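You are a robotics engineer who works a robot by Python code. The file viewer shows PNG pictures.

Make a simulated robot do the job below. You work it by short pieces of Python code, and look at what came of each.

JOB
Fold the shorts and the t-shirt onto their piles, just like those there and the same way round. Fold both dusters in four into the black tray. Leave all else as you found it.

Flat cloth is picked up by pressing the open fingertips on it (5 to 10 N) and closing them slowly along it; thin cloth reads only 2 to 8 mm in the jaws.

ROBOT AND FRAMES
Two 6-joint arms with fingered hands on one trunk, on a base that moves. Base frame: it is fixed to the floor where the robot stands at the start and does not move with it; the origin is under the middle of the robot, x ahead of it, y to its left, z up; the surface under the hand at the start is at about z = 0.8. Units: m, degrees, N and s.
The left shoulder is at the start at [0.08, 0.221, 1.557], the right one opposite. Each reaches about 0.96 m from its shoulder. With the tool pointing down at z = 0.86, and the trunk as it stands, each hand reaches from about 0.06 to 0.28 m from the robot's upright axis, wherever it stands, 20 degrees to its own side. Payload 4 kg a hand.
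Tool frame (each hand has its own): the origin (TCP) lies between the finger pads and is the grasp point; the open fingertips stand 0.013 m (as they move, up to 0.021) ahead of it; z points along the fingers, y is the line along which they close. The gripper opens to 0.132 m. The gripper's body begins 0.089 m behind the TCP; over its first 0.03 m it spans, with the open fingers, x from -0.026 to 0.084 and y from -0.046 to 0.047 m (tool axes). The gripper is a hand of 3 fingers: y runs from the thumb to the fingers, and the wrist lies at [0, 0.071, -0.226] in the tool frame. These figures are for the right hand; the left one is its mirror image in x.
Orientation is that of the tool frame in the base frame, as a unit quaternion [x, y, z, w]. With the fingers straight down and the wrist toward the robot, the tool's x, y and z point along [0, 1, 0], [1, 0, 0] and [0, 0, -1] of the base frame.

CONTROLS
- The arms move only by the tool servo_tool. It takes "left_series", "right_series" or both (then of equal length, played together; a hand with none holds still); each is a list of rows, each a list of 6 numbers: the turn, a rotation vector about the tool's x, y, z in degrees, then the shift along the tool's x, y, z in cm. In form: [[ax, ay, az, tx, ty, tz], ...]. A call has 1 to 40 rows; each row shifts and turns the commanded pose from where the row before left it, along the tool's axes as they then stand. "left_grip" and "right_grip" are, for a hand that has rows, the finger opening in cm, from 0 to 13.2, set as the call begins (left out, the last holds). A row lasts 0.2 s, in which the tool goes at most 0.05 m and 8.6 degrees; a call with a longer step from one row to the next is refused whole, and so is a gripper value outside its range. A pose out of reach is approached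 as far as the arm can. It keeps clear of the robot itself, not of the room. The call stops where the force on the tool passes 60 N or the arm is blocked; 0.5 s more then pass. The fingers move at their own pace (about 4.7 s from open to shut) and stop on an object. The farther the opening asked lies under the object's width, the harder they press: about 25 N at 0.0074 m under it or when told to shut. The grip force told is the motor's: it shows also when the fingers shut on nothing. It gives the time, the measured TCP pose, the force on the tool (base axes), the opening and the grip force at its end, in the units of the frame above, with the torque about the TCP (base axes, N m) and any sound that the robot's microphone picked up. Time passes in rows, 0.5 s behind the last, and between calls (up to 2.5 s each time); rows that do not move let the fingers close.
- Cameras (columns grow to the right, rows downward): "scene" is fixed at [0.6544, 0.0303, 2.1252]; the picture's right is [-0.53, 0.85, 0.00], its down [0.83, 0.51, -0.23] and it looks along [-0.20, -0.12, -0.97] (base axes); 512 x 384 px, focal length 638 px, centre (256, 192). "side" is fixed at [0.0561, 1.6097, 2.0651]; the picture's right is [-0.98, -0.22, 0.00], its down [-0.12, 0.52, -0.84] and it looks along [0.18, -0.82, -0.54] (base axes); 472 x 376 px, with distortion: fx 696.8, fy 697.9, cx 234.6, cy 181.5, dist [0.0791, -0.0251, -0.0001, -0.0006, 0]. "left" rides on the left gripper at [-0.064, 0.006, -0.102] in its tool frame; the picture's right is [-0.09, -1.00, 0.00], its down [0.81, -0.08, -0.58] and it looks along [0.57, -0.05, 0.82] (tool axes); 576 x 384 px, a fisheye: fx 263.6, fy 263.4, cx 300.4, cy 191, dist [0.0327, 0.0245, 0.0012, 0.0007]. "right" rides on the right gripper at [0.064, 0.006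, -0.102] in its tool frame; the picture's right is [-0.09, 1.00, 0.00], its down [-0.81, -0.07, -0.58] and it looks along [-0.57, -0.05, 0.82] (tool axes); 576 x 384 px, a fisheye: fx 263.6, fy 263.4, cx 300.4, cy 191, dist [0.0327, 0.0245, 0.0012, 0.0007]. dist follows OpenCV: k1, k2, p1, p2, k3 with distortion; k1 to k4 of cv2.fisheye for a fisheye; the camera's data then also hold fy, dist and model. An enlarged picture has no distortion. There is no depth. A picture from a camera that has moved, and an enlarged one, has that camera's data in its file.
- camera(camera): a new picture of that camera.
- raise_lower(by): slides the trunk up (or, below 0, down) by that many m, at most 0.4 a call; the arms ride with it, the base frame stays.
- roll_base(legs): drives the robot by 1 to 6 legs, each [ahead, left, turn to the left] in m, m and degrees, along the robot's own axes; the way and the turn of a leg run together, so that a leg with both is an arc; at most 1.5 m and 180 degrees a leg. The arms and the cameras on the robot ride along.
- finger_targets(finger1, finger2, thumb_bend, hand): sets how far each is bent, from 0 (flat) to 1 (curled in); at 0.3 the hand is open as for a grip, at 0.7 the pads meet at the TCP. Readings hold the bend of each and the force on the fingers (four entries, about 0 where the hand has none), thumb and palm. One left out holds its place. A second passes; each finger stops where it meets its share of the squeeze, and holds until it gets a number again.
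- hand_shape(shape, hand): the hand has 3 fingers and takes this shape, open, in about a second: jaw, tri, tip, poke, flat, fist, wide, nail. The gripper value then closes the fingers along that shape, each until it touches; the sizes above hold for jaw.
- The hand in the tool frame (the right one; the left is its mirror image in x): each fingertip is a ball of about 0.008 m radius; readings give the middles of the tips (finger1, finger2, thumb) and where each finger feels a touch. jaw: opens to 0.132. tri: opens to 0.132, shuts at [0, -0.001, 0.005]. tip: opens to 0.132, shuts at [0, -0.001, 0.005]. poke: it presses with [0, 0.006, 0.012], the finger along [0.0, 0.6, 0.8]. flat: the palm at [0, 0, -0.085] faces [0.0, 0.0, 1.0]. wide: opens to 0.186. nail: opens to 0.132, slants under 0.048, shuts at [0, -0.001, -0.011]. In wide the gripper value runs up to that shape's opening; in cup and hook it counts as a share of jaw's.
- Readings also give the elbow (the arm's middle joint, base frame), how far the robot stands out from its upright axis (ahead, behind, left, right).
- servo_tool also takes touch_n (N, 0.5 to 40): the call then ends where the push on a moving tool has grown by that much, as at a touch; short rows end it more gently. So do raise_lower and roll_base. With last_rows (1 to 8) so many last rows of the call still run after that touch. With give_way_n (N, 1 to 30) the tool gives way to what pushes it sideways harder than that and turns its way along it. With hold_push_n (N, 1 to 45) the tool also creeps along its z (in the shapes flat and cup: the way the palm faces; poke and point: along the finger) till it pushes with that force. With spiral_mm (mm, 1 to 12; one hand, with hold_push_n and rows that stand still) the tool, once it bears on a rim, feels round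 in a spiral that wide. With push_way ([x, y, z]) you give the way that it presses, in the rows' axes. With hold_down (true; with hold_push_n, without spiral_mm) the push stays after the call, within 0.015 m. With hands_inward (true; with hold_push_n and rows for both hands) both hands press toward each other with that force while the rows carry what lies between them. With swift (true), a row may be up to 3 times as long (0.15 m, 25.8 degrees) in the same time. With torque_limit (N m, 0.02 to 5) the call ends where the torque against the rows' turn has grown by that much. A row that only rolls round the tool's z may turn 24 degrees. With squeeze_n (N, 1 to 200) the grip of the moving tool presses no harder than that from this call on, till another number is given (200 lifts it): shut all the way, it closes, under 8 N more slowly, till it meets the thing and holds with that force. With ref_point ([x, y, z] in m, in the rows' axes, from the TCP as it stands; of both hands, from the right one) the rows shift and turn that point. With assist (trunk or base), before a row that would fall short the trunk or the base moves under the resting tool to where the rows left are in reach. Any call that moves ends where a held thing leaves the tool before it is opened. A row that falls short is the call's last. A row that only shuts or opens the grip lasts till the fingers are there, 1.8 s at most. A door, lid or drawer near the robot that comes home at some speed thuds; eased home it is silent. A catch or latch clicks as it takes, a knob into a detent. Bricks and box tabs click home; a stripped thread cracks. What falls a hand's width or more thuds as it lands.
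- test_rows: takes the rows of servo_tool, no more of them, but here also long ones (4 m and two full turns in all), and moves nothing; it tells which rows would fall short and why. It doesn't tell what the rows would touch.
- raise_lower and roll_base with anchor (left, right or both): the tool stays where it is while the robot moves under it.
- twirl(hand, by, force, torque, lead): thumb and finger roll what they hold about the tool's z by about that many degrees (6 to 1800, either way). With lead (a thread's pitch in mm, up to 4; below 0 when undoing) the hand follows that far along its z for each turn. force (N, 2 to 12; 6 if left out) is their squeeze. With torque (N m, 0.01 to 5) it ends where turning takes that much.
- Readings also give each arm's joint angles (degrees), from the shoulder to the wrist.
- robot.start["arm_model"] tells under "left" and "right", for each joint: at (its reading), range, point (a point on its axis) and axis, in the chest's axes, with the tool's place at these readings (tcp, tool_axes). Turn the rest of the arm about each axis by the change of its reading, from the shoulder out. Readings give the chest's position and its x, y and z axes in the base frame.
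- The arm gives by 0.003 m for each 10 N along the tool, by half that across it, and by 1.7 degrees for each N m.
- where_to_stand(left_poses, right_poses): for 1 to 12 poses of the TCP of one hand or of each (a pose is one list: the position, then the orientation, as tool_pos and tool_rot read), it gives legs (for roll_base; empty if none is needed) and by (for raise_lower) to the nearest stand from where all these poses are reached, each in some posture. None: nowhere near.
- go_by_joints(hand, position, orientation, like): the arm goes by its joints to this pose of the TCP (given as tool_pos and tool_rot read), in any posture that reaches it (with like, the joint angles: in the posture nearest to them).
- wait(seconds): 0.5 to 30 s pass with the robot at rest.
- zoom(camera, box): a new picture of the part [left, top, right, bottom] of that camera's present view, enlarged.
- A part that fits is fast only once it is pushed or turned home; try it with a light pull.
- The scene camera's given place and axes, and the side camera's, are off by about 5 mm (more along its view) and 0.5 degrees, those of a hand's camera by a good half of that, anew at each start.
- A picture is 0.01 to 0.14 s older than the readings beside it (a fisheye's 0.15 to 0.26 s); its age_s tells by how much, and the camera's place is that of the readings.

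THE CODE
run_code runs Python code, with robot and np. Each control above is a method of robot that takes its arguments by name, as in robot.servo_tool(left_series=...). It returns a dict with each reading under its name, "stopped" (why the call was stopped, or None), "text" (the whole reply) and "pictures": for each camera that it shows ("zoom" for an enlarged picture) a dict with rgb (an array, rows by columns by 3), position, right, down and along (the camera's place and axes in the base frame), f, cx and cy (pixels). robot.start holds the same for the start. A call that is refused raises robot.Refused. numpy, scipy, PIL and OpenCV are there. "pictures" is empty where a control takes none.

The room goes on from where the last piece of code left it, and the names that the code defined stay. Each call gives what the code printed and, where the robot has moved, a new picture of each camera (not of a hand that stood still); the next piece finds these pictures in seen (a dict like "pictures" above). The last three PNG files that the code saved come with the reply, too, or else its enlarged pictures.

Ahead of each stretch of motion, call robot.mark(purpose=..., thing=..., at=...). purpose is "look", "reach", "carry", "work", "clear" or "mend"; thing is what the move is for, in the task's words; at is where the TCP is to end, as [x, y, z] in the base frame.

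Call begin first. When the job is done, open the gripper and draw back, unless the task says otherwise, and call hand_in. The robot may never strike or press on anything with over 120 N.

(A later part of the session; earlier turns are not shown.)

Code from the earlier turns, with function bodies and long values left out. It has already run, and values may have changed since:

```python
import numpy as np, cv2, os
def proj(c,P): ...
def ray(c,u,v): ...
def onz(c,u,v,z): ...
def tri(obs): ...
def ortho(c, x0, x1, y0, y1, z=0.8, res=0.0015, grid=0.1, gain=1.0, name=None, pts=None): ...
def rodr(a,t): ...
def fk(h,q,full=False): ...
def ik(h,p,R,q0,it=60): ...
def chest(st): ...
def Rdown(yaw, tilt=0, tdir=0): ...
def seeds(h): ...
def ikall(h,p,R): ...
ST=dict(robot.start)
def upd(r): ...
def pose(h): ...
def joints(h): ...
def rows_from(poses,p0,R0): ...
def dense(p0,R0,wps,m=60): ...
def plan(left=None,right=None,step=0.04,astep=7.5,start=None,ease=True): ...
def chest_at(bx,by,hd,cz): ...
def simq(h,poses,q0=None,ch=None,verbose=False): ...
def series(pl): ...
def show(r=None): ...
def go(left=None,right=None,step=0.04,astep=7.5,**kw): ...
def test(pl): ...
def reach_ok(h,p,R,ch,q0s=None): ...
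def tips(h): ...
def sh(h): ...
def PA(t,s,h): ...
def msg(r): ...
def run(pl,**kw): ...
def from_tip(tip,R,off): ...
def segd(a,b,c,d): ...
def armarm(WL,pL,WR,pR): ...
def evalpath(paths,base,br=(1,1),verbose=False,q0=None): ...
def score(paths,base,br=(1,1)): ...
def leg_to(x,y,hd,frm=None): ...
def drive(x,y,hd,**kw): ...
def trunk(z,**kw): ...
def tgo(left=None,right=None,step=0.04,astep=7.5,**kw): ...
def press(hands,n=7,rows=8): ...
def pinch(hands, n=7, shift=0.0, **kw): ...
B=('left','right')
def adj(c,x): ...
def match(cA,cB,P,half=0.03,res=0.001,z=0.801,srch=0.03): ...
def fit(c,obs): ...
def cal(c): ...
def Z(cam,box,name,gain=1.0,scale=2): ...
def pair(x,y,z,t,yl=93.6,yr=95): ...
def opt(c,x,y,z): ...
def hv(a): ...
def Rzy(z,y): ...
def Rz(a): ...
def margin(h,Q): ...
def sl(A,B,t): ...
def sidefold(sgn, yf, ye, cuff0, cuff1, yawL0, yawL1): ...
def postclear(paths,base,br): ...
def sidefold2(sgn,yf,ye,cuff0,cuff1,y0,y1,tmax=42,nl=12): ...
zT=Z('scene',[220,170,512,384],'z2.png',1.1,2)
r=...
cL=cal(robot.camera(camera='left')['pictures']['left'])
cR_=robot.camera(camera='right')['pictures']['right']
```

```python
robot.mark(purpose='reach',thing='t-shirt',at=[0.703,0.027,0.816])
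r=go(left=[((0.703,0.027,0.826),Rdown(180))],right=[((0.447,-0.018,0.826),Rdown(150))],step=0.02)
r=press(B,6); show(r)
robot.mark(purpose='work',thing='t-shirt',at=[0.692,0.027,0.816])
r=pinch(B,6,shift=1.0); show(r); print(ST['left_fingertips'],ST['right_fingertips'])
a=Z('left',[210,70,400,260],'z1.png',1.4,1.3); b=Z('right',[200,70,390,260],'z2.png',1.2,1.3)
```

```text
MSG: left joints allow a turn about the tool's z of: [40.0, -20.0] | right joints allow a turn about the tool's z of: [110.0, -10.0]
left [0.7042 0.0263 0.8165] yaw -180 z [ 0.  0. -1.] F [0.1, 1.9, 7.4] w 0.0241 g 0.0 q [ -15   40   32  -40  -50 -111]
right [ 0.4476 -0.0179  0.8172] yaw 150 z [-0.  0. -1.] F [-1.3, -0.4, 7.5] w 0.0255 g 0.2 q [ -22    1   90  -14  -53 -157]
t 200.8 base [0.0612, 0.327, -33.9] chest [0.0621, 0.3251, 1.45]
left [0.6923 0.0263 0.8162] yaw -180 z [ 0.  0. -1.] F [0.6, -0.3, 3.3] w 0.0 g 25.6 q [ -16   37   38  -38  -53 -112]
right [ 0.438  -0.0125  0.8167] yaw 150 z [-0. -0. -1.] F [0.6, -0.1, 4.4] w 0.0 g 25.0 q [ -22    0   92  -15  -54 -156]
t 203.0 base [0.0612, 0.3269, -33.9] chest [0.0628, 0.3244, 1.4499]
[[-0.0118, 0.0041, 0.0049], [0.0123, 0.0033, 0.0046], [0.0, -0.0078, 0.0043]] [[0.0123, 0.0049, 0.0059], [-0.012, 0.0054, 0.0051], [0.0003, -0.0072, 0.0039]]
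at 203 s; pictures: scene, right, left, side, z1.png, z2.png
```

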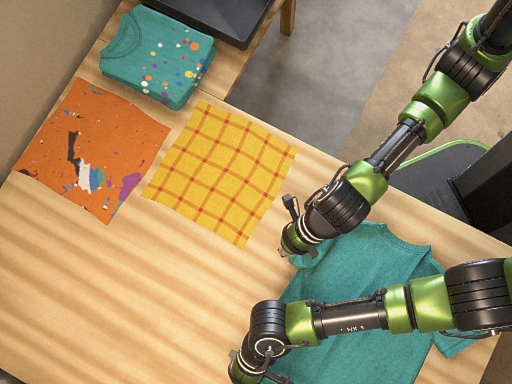

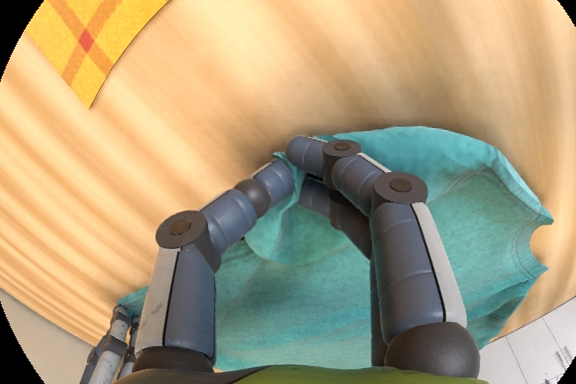

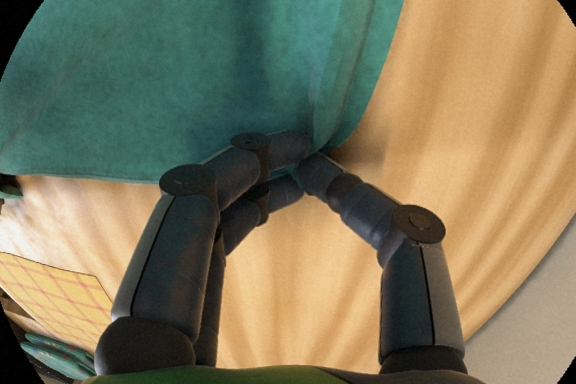

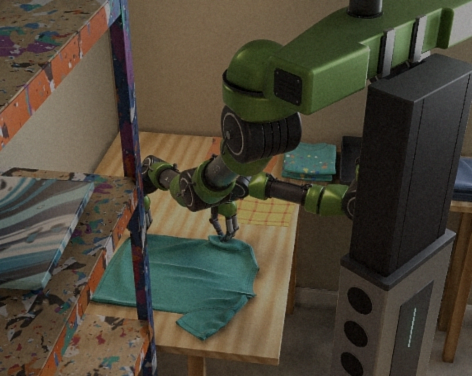

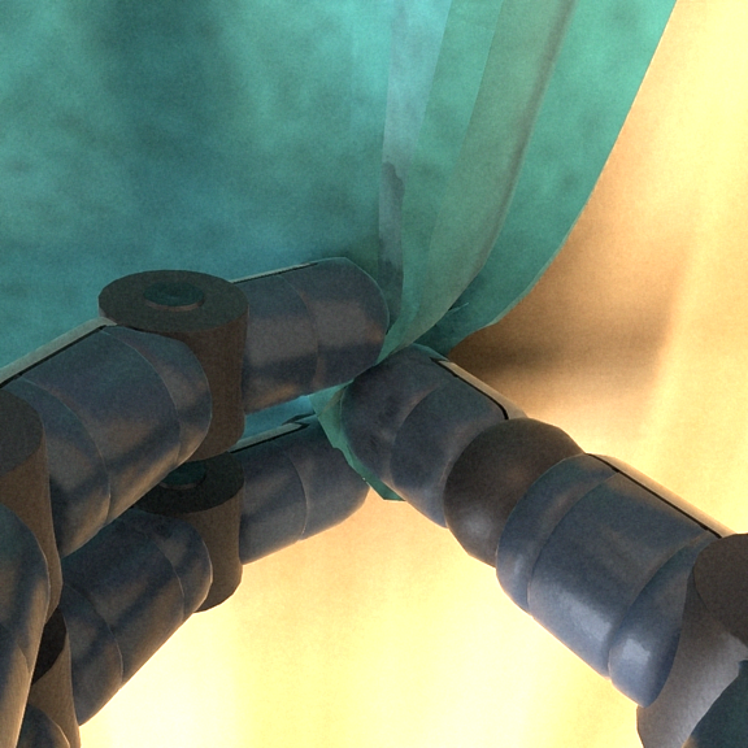

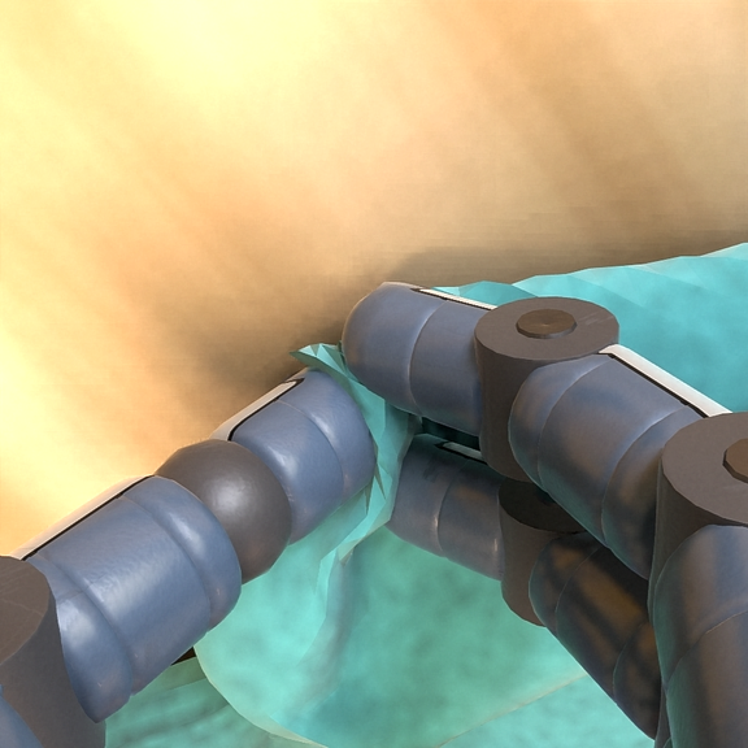

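```python
L=[((0.692,y,z),Rdown(180,t,-90)) for y,z,t in ((0.030,0.826,3),(0.048,0.85,10),(0.085,0.864,22),(0.115,0.853,35),(0.128,0.838,45))]
Rr=[((x,y,z),Rdown(a,t,-45)) for x,y,z,a,t in ((0.414,-0.043,0.84,132,6),(0.405,-0.012,0.89,122,14),(0.405,0.081,0.922,112,22),(0.405,0.16,0.885,104,26),(0.405,0.198,0.842,100,26))]
pl=plan(left=L,right=Rr,step=0.02,astep=5)
o,aa=evalpath(pl,(*ST['robot x, y, heading'],1.45),q0={h:joints(h) for h in B}); print(aa,[(v[0].round(4),v[1].round(),v[2]) for v in o.values()],postclear(pl,(*ST['robot x, y, heading'],1.45),-1))
robot.mark(purpose='work',thing='t-shirt',at=list(Rr[-1][0]))
r=tgo(left=L,right=Rr,step=0.02,astep=5); show(r)
zT=Z('scene',[220,170,512,384],'z2.png',1.1,2); zS=Z('side',[90,210,260,345],'z1.png',2.4)
```

```text
0.09896269615543407 [(np.float64(0.0001), np.float64(18.0), 6), (np.float64(0.0001), np.float64(13.0), 5)] 0.12138631005540636
MSG: left joints allow a turn about the tool's z of: [0.0, -20.0] | right joints allow a turn about the tool's z of: [0.0, -100.0]
left [0.6918 0.1288 0.8363] yaw 180 z [-0.01 -0.71 -0.71] F [0.2, 0.6, 0.5] w 0.0 g 24.9 q [   8    6   76   28  -29 -156]
right [0.4042 0.1985 0.8393] yaw 97 z [ 0.31 -0.31 -0.9 ] F [1.0, -1.3, 0.0] w 0.0 g 24.8 q [ -70    3   83  -61 -102  -63]
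t 208.7 base [0.0612, 0.3269, -33.9] chest [0.0633, 0.3258, 1.4499]
at 209 s; pictures: scene, right, left, side, z2.png, z1.png
```

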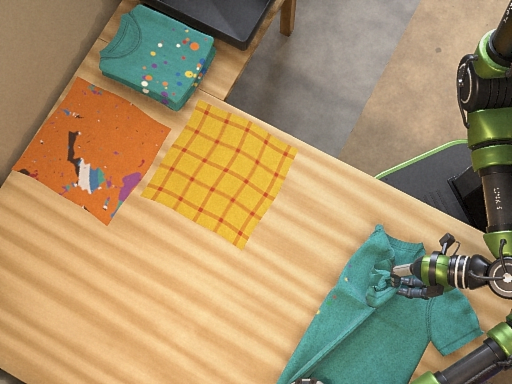

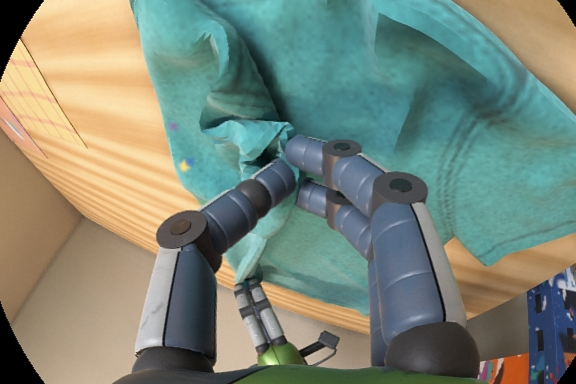

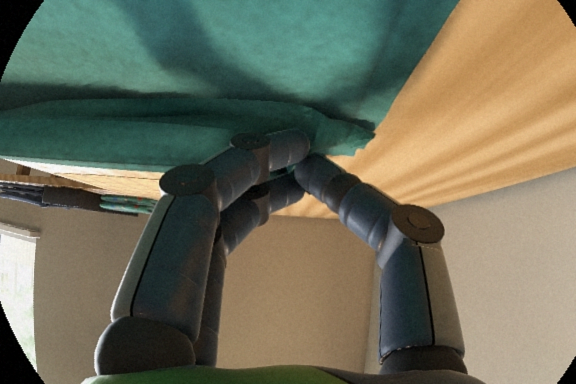

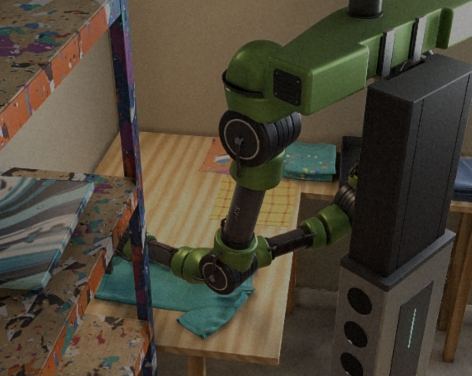

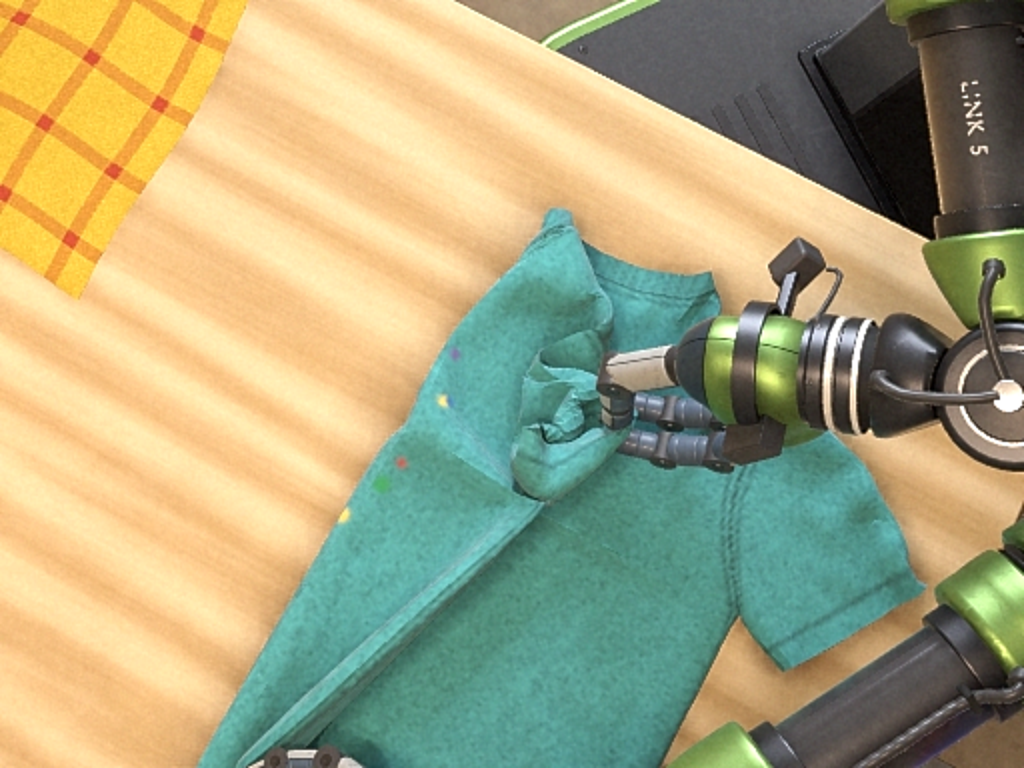

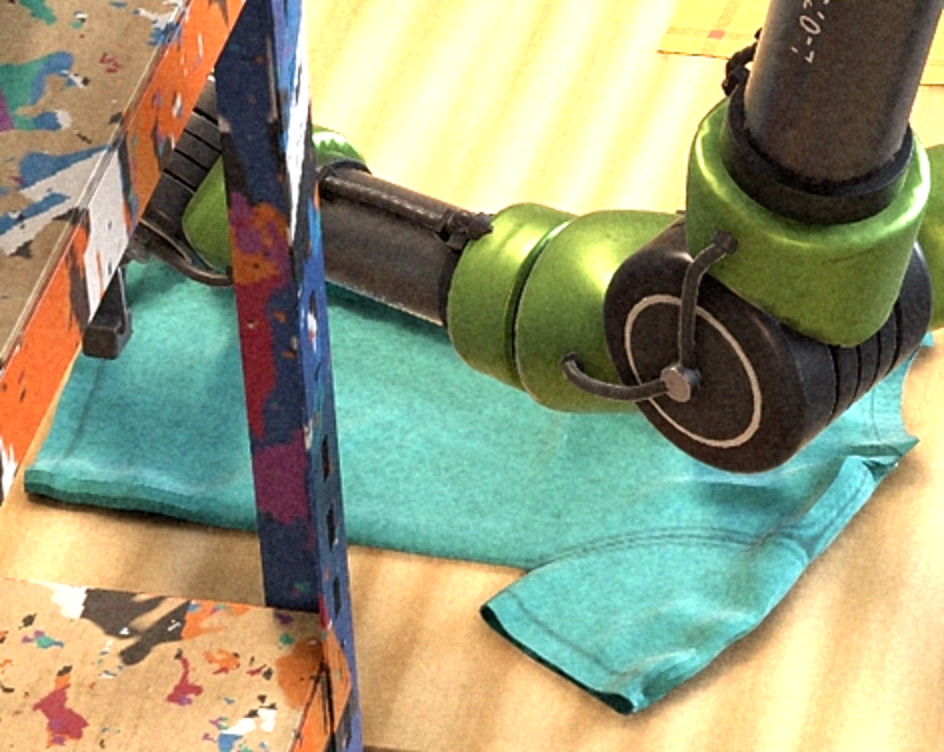

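```python
S15=dict(seen)
ortho(zT,0.26,0.8,-0.02,0.44,name='o1.png',res=0.0006,grid=0.05,z=0.808,gain=1.1,pts=tips('left')+tips('right'))
b=Z('right',[160,20,400,260],'z2.png',1.2,1.7); a=Z('left',[150,30,430,250],'z1.png',1.8,1.5)
```

```text
at 209 s; pictures: o1.png, z2.png, z1.png
```

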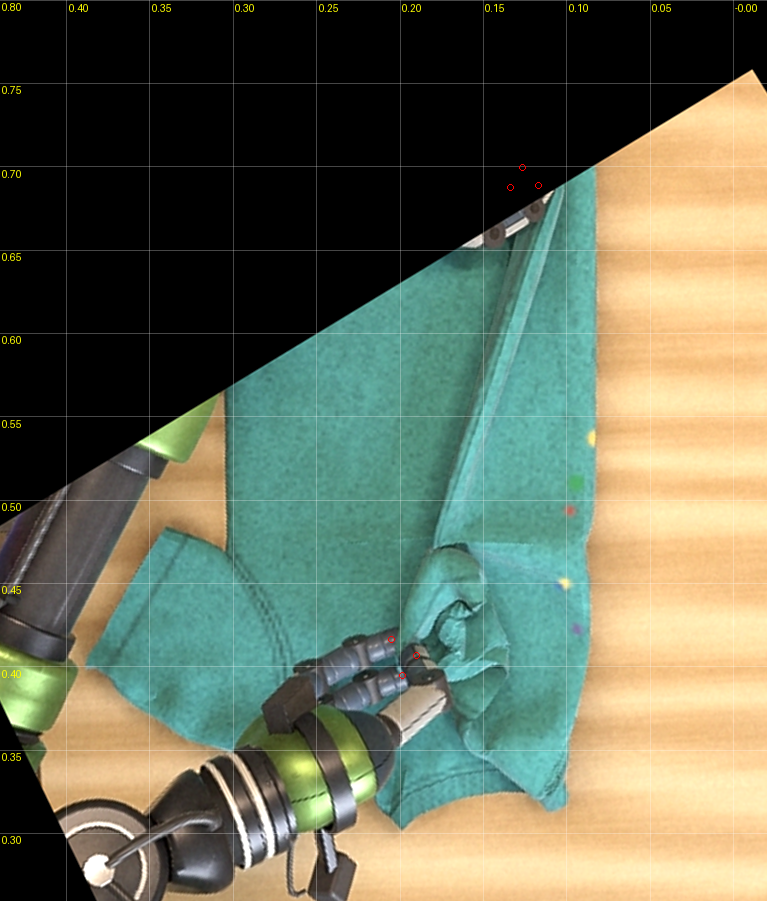

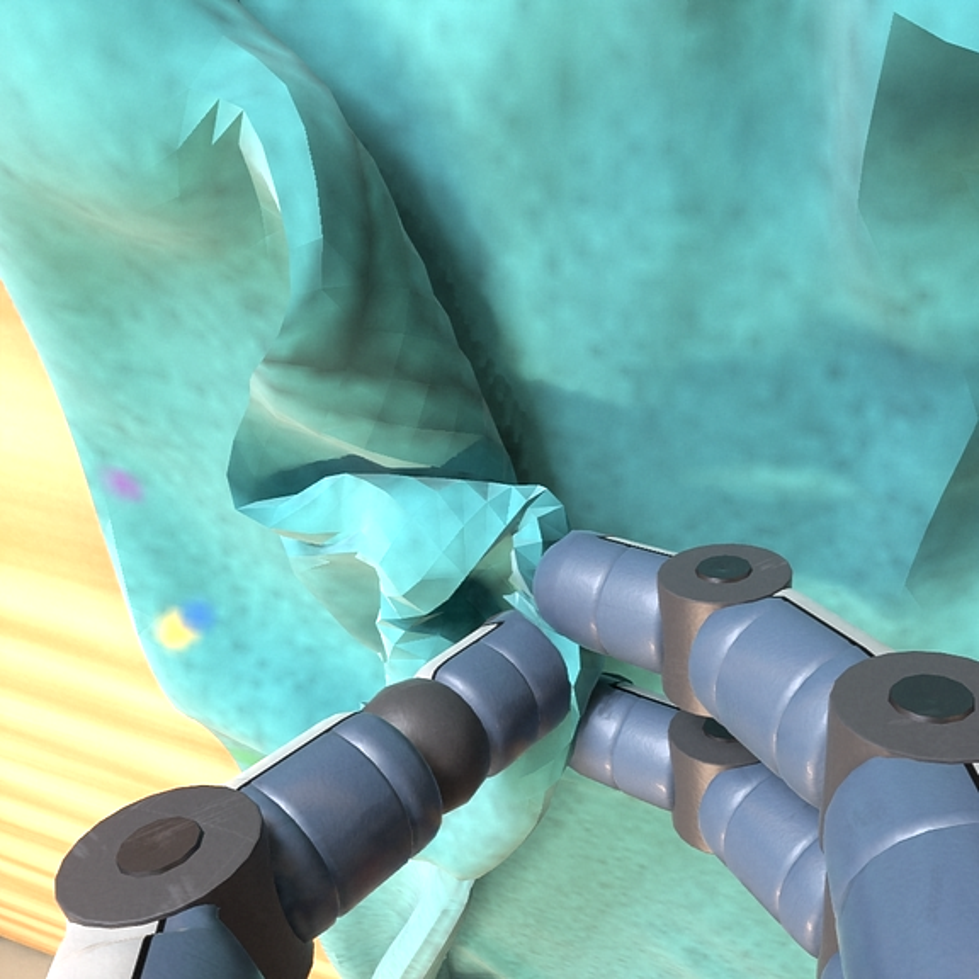

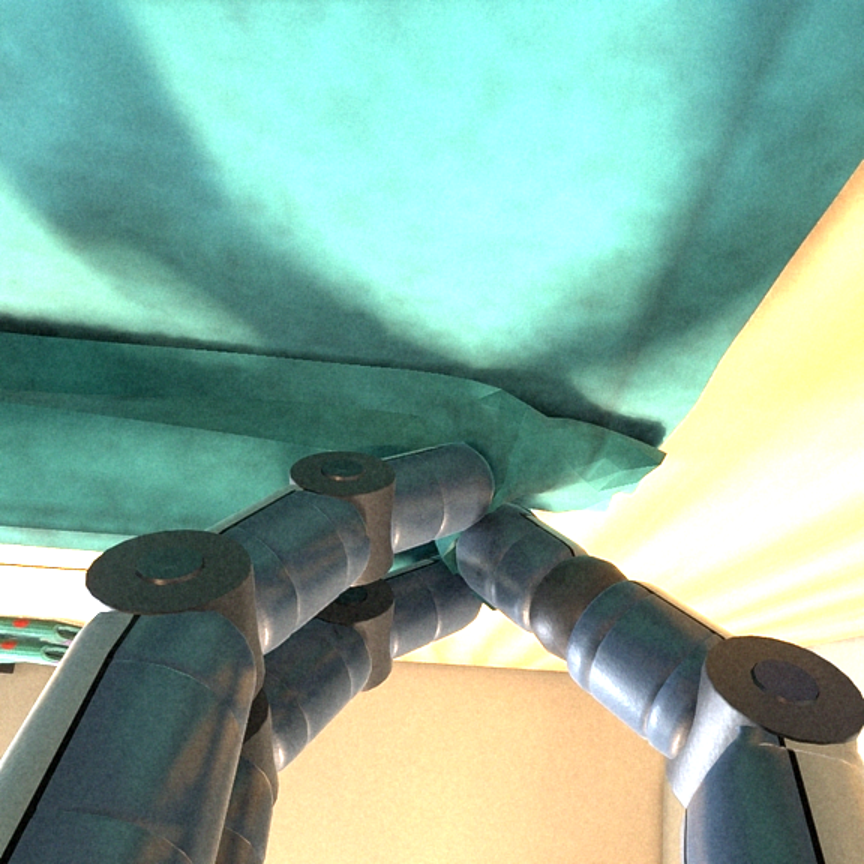

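```python
print('hem L',onz(zS,25/2,495/2,0.802).round(3),'armpit L',onz(zS,527/2,568/2,0.802).round(3))
robot.mark(purpose='mend',thing='t-shirt',at=[0.405,0.03,0.895])
L=[((0.692,y,z),Rdown(180,t,-90)) for y,z,t in ((0.105,0.853,35),(0.06,0.857,20))]
Rr=[((x,y,z),Rdown(a,t,-45)) for x,y,z,a,t in ((0.405,0.14,0.885,104,24),(0.405,0.035,0.905,118,14))]
r=tgo(left=L,right=Rr,step=0.02,astep=5); show(r)
zT=Z('scene',[220,170,512,384],'z2.png',1.1,2); zS=Z('side',[150,200,270,300],'z1.png',2.4); b=Z('right',[160,20,440,300],'z3.png',1.2,1.6)
```

```text
hem L [0.716 0.309 0.802] armpit L [0.467 0.308 0.802]
MSG: left joints allow a turn about the tool's z of: [30.0, -320.0] | right joints allow a turn about the tool's z of: [60.0, -50.0]
left [0.6917 0.0598 0.8571] yaw 180 z [ 0.   -0.34 -0.94] F [-0.3, 0.6, -0.4] w 0.0 g 24.8 q [  -8   18   73  -18  -50 -125]
right [0.4034 0.0337 0.9047] yaw 117 z [ 0.17 -0.17 -0.97] F [1.0, -0.2, -0.7] w 0.0 g 25.3 q [ -40   -8  110  -48  -78 -110]
t 211.7 base [0.0612, 0.3269, -33.9] chest [0.0633, 0.3248, 1.4499]
at 212 s; pictures: scene, right, left, side, z2.png, z1.png, z3.png
```

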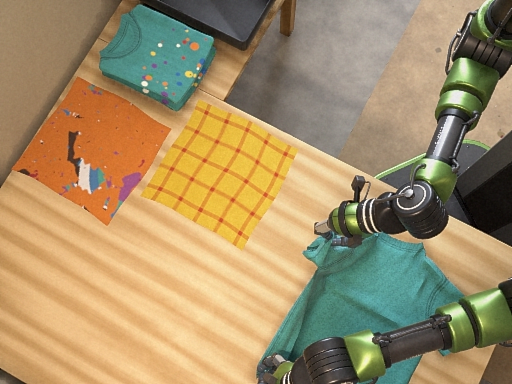

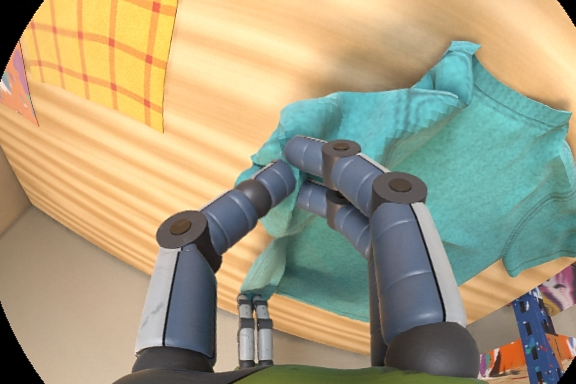

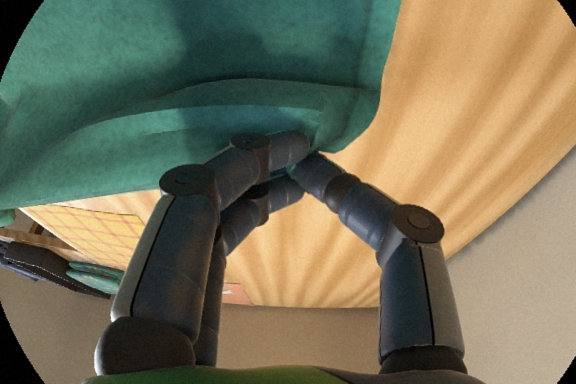

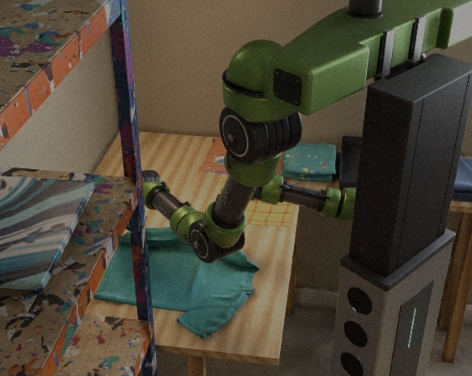

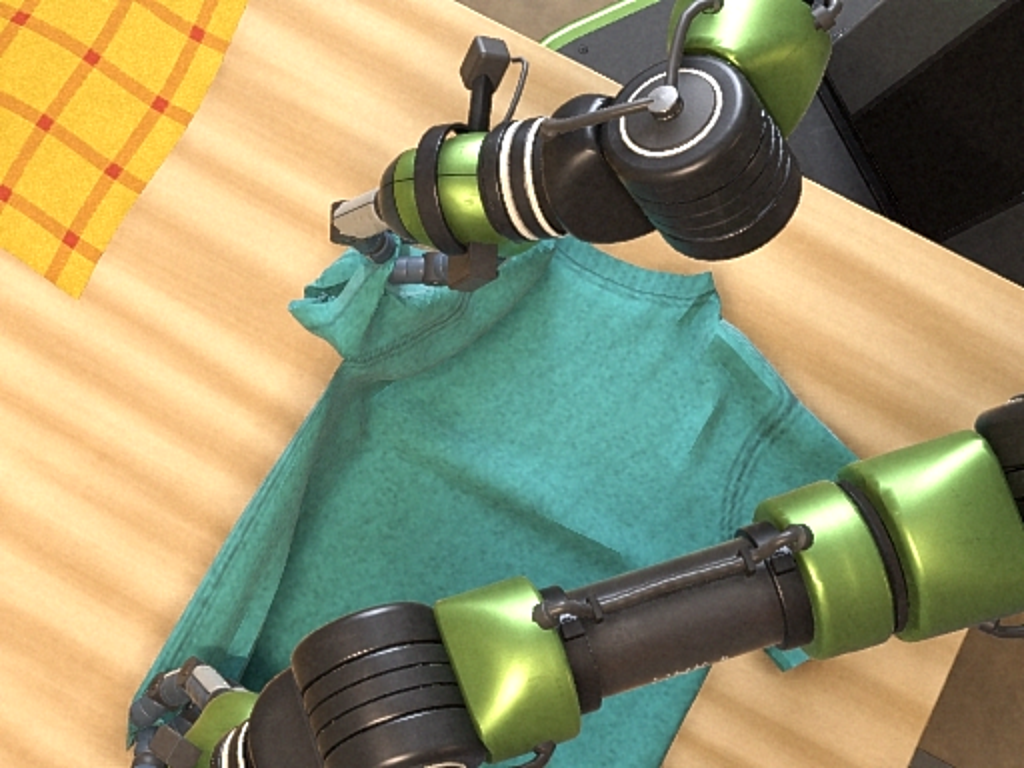

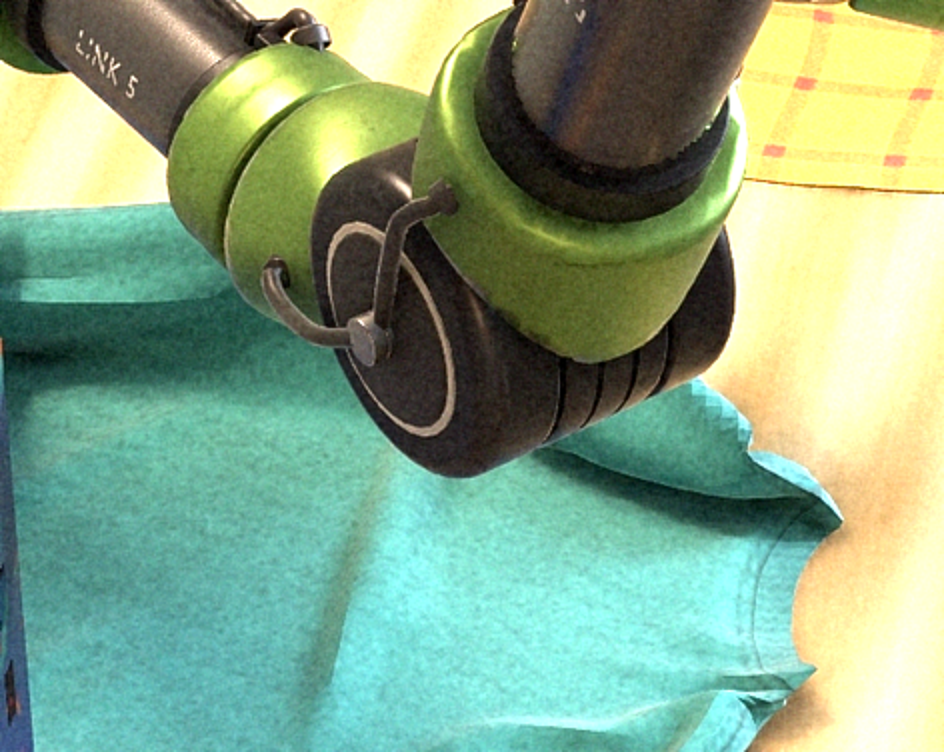

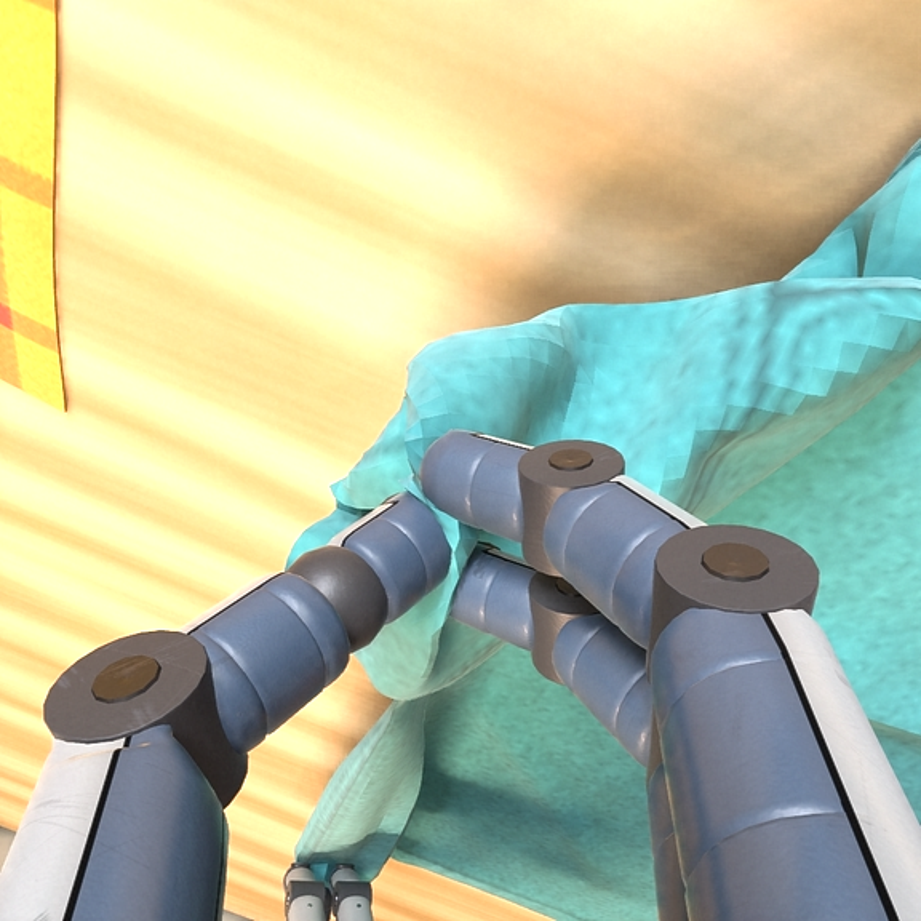

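```python
robot.mark(purpose='mend',thing='t-shirt',at=[0.41,0.155,0.842])
L=[((0.692,y,z),Rdown(180,t,-90)) for y,z,t in ((0.038,0.845,14),(0.06,0.853,26),(0.08,0.849,37),(0.094,0.838,45))]
Rr=[((x,y,z),Rdown(a,t,-50)) for x,y,z,a,t in ((0.41,0.0,0.878,120,12),(0.41,0.06,0.902,112,22),(0.41,0.125,0.878,104,30),(0.41,0.156,0.843,100,32))]
r=tgo(left=L,right=Rr,step=0.018,astep=5); show(r)
zT=Z('scene',[220,170,512,384],'z2.png',1.1,2)
ortho(zT,0.26,0.8,-0.02,0.44,name='o1.png',res=0.0006,grid=0.05,z=0.808,gain=1.1,pts=tips('left')+tips('right'))
```

```text
MSG: left joints allow a turn about the tool's z of: [0.0, -330.0] | right joints allow a turn about the tool's z of: [20.0, -100.0]
left [0.693  0.0947 0.8379] yaw -179 z [ 0.01 -0.7  -0.71] F [0.9, 1.0, 0.5] w 0.0 g 25.2 q [   4    8   74   18  -26 -145]
right [0.4108 0.1566 0.8428] yaw 96 z [ 0.34 -0.41 -0.85] F [0.4, -1.6, -0.2] w 0.0 g 25.0 q [ -67    2   82  -68 -101  -63]
t 215.5 base [0.0612, 0.3269, -33.9] chest [0.0634, 0.3256, 1.4499]
at 215 s; pictures: scene, right, left, side, z2.png, o1.png
```

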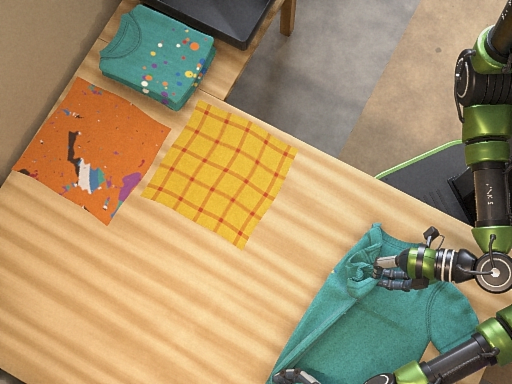

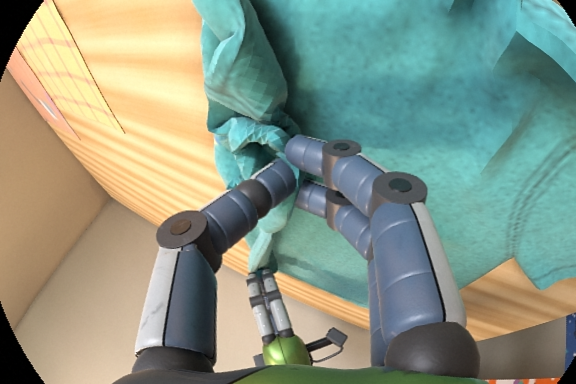

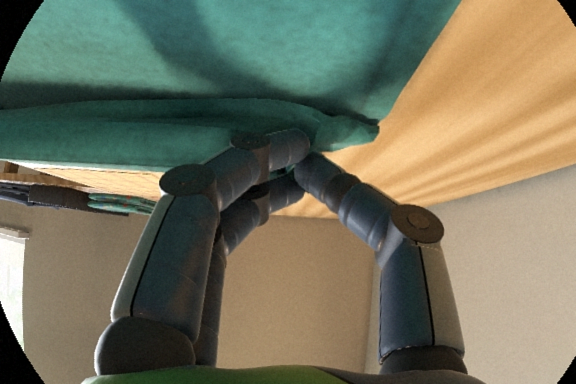

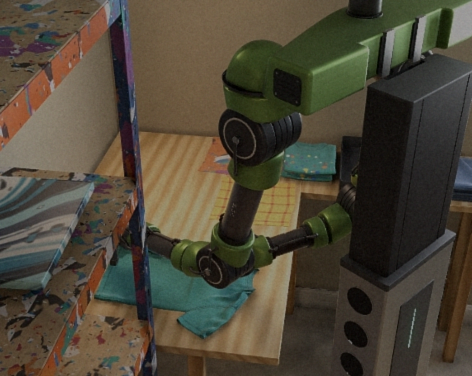

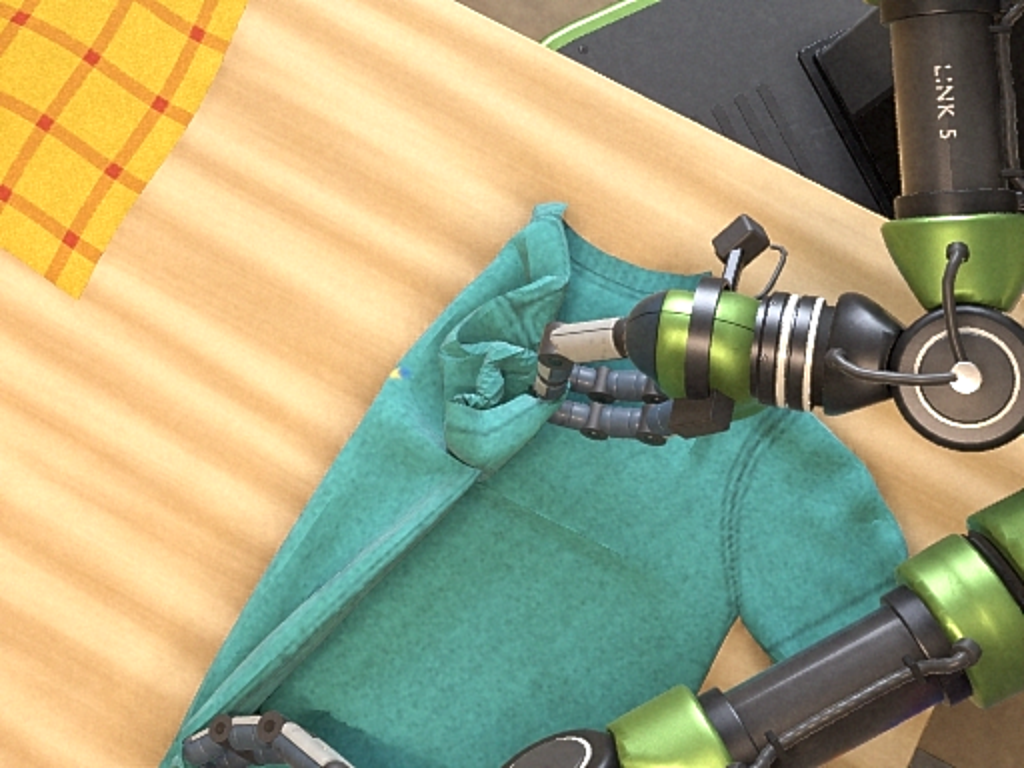

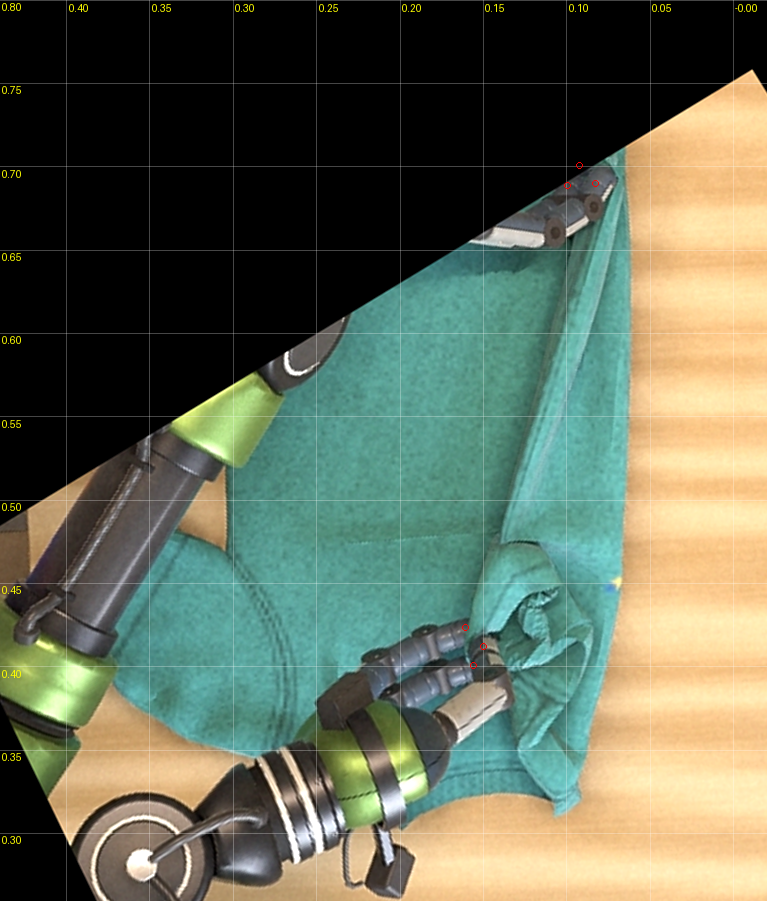

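```python
pR,RR=pose('right')
robot.mark(purpose='clear',thing='t-shirt',at=[0.37,0.17,0.90])
pl=plan(right=[(pR+[-0.008,0.02,0.012],RR),(pR+[-0.03,0.02,0.06],Rdown(104,26,-50))],step=0.016)
r=upd(robot.servo_tool(right_series=[[0]*6]*3+series(pl)['right_series'],right_grip=3.4)); msg(r); show(r)
zT=Z('scene',[320,205,420,305],'z2.png',1.2,2); zR=Z('right',[130,40,400,310],'z1.png',1.2,1.7); zS=Z('side',[180,225,270,295],'z3.png',2.4)
```

```text
MSG: right hand out of reach, approached as far as the arm can: row 6 (row 6: the arm would meet the other arm; short by 0.007 m and 1.0 degrees) | right joints allow a turn about the tool's z of: [0.0, -100.0]
left [0.6928 0.0944 0.838 ] yaw -180 z [ 0.   -0.7  -0.71] F [1.2, 1.0, 0.6] w 0.0 g 25.4 q [   4    8   74   18  -26 -145]
right [0.4006 0.1764 0.8602] yaw 97 z [ 0.33 -0.39 -0.86] F [0.3, -1.1, -0.4] w 0.0344 g 0.2 q [ -70    2   86  -67 -104  -66]
t 217.8 base [0.0612, 0.3269, -33.9] chest [0.0632, 0.3255, 1.4499]
at 218 s; pictures: scene, right, side, z2.png, z1.png, z3.png
```

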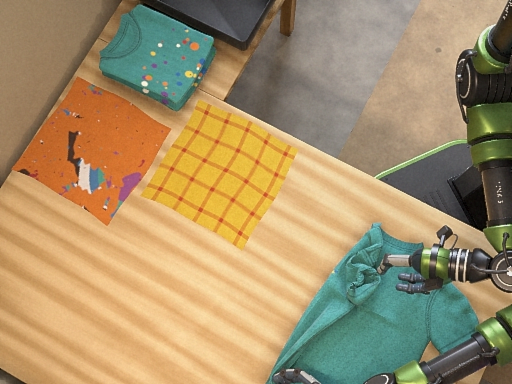

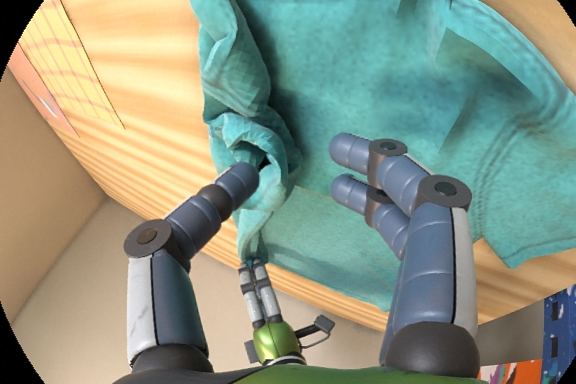

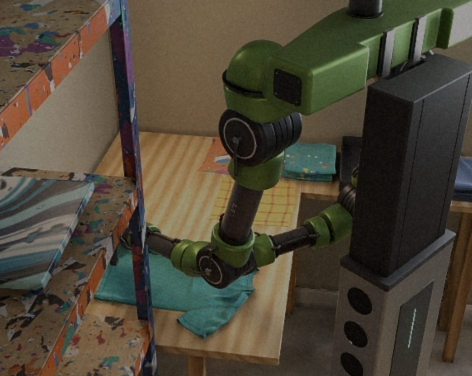

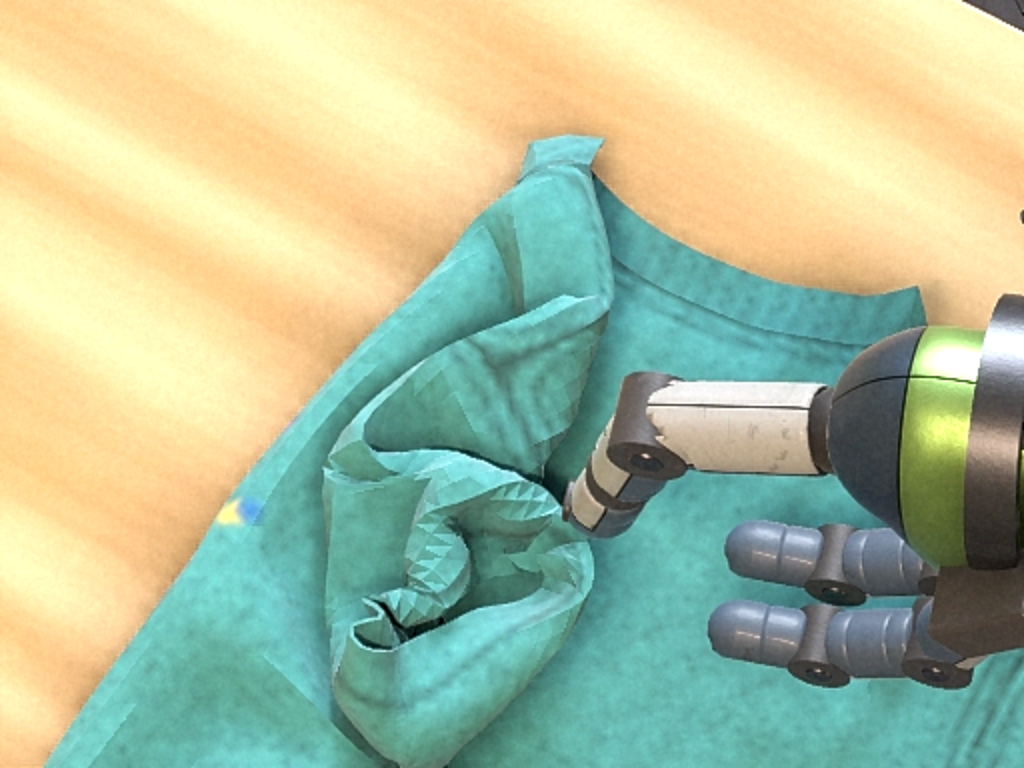

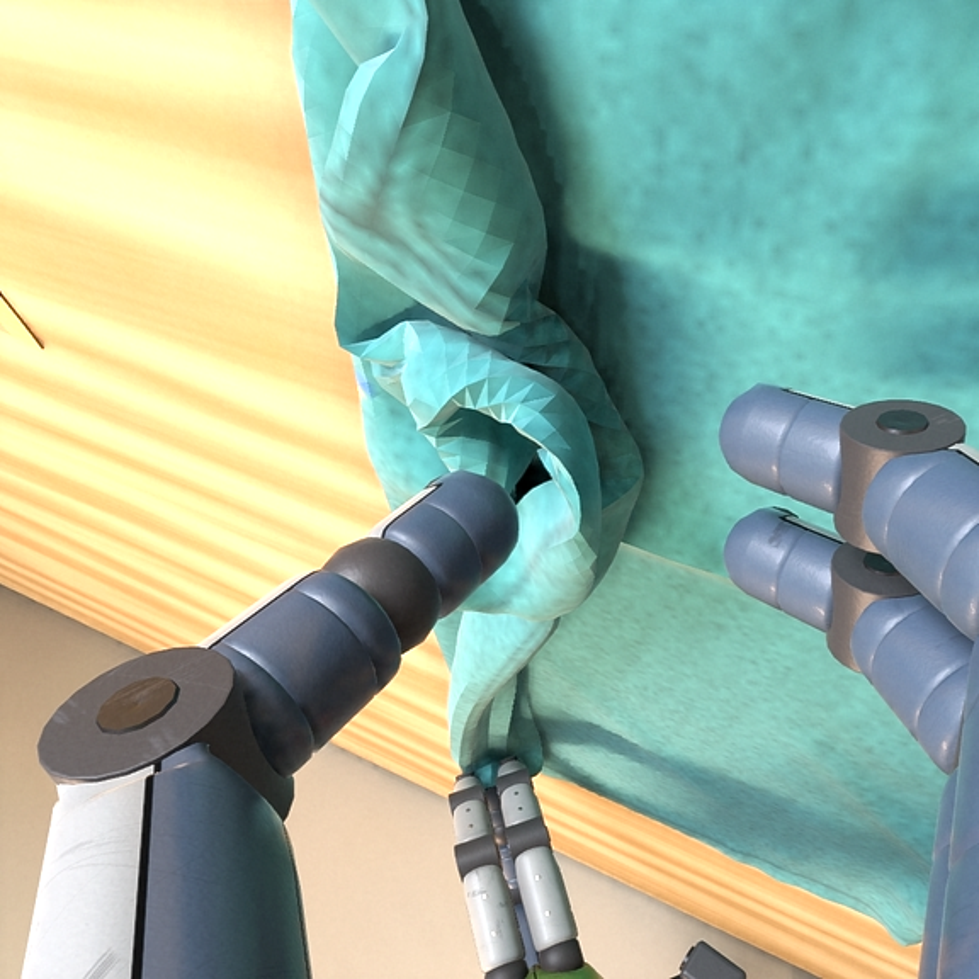

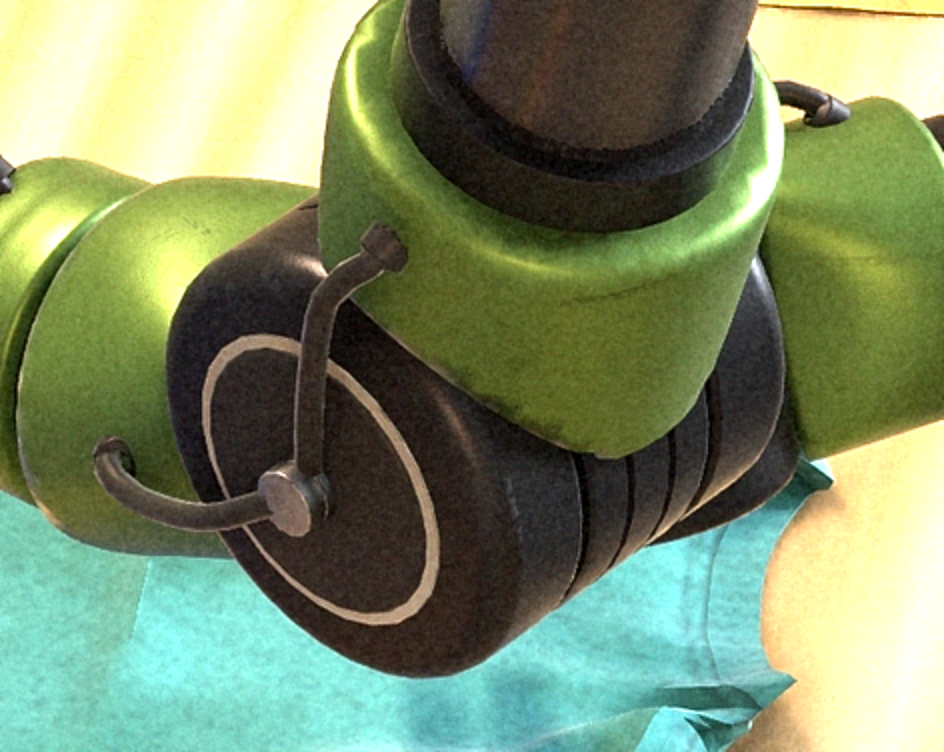

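```python
k=1.7
for nm,a,b in (('outer tip',(326,470),(343,347)),('ridge top',(445,452),(412,322)),('corner',(432,512),(420,428)),('ring',(545,495),(560,440)),('shoulder',(600,298),(410,30)),('pinch',(585,550),(580,535))):
    P,e=tri([(zT,a[0]/2,a[1]/2),(zR,b[0]/k,b[1]/k)]); print(nm,P.round(4),np.round(e[0],4))
zT2=Z('scene',[340,245,385,295],'z2.png',1.3,2); zR2=Z('right',[200,100,300,200],'z1.png',1.1,1.5)
```

```text
outer tip [0.4281 0.0848 0.8239] 0.0033
ridge top [0.4093 0.1102 0.8268] 0.0018
corner [0.4274 0.1146 0.8381] 0.0012
ring [0.4118 0.144  0.8382] 0.0061
shoulder [0.3526 0.1259 0.829 ] 0.0014
pinch [0.4204 0.1569 0.8522] 0.0042
at 218 s; pictures: z2.png, z1.png
```

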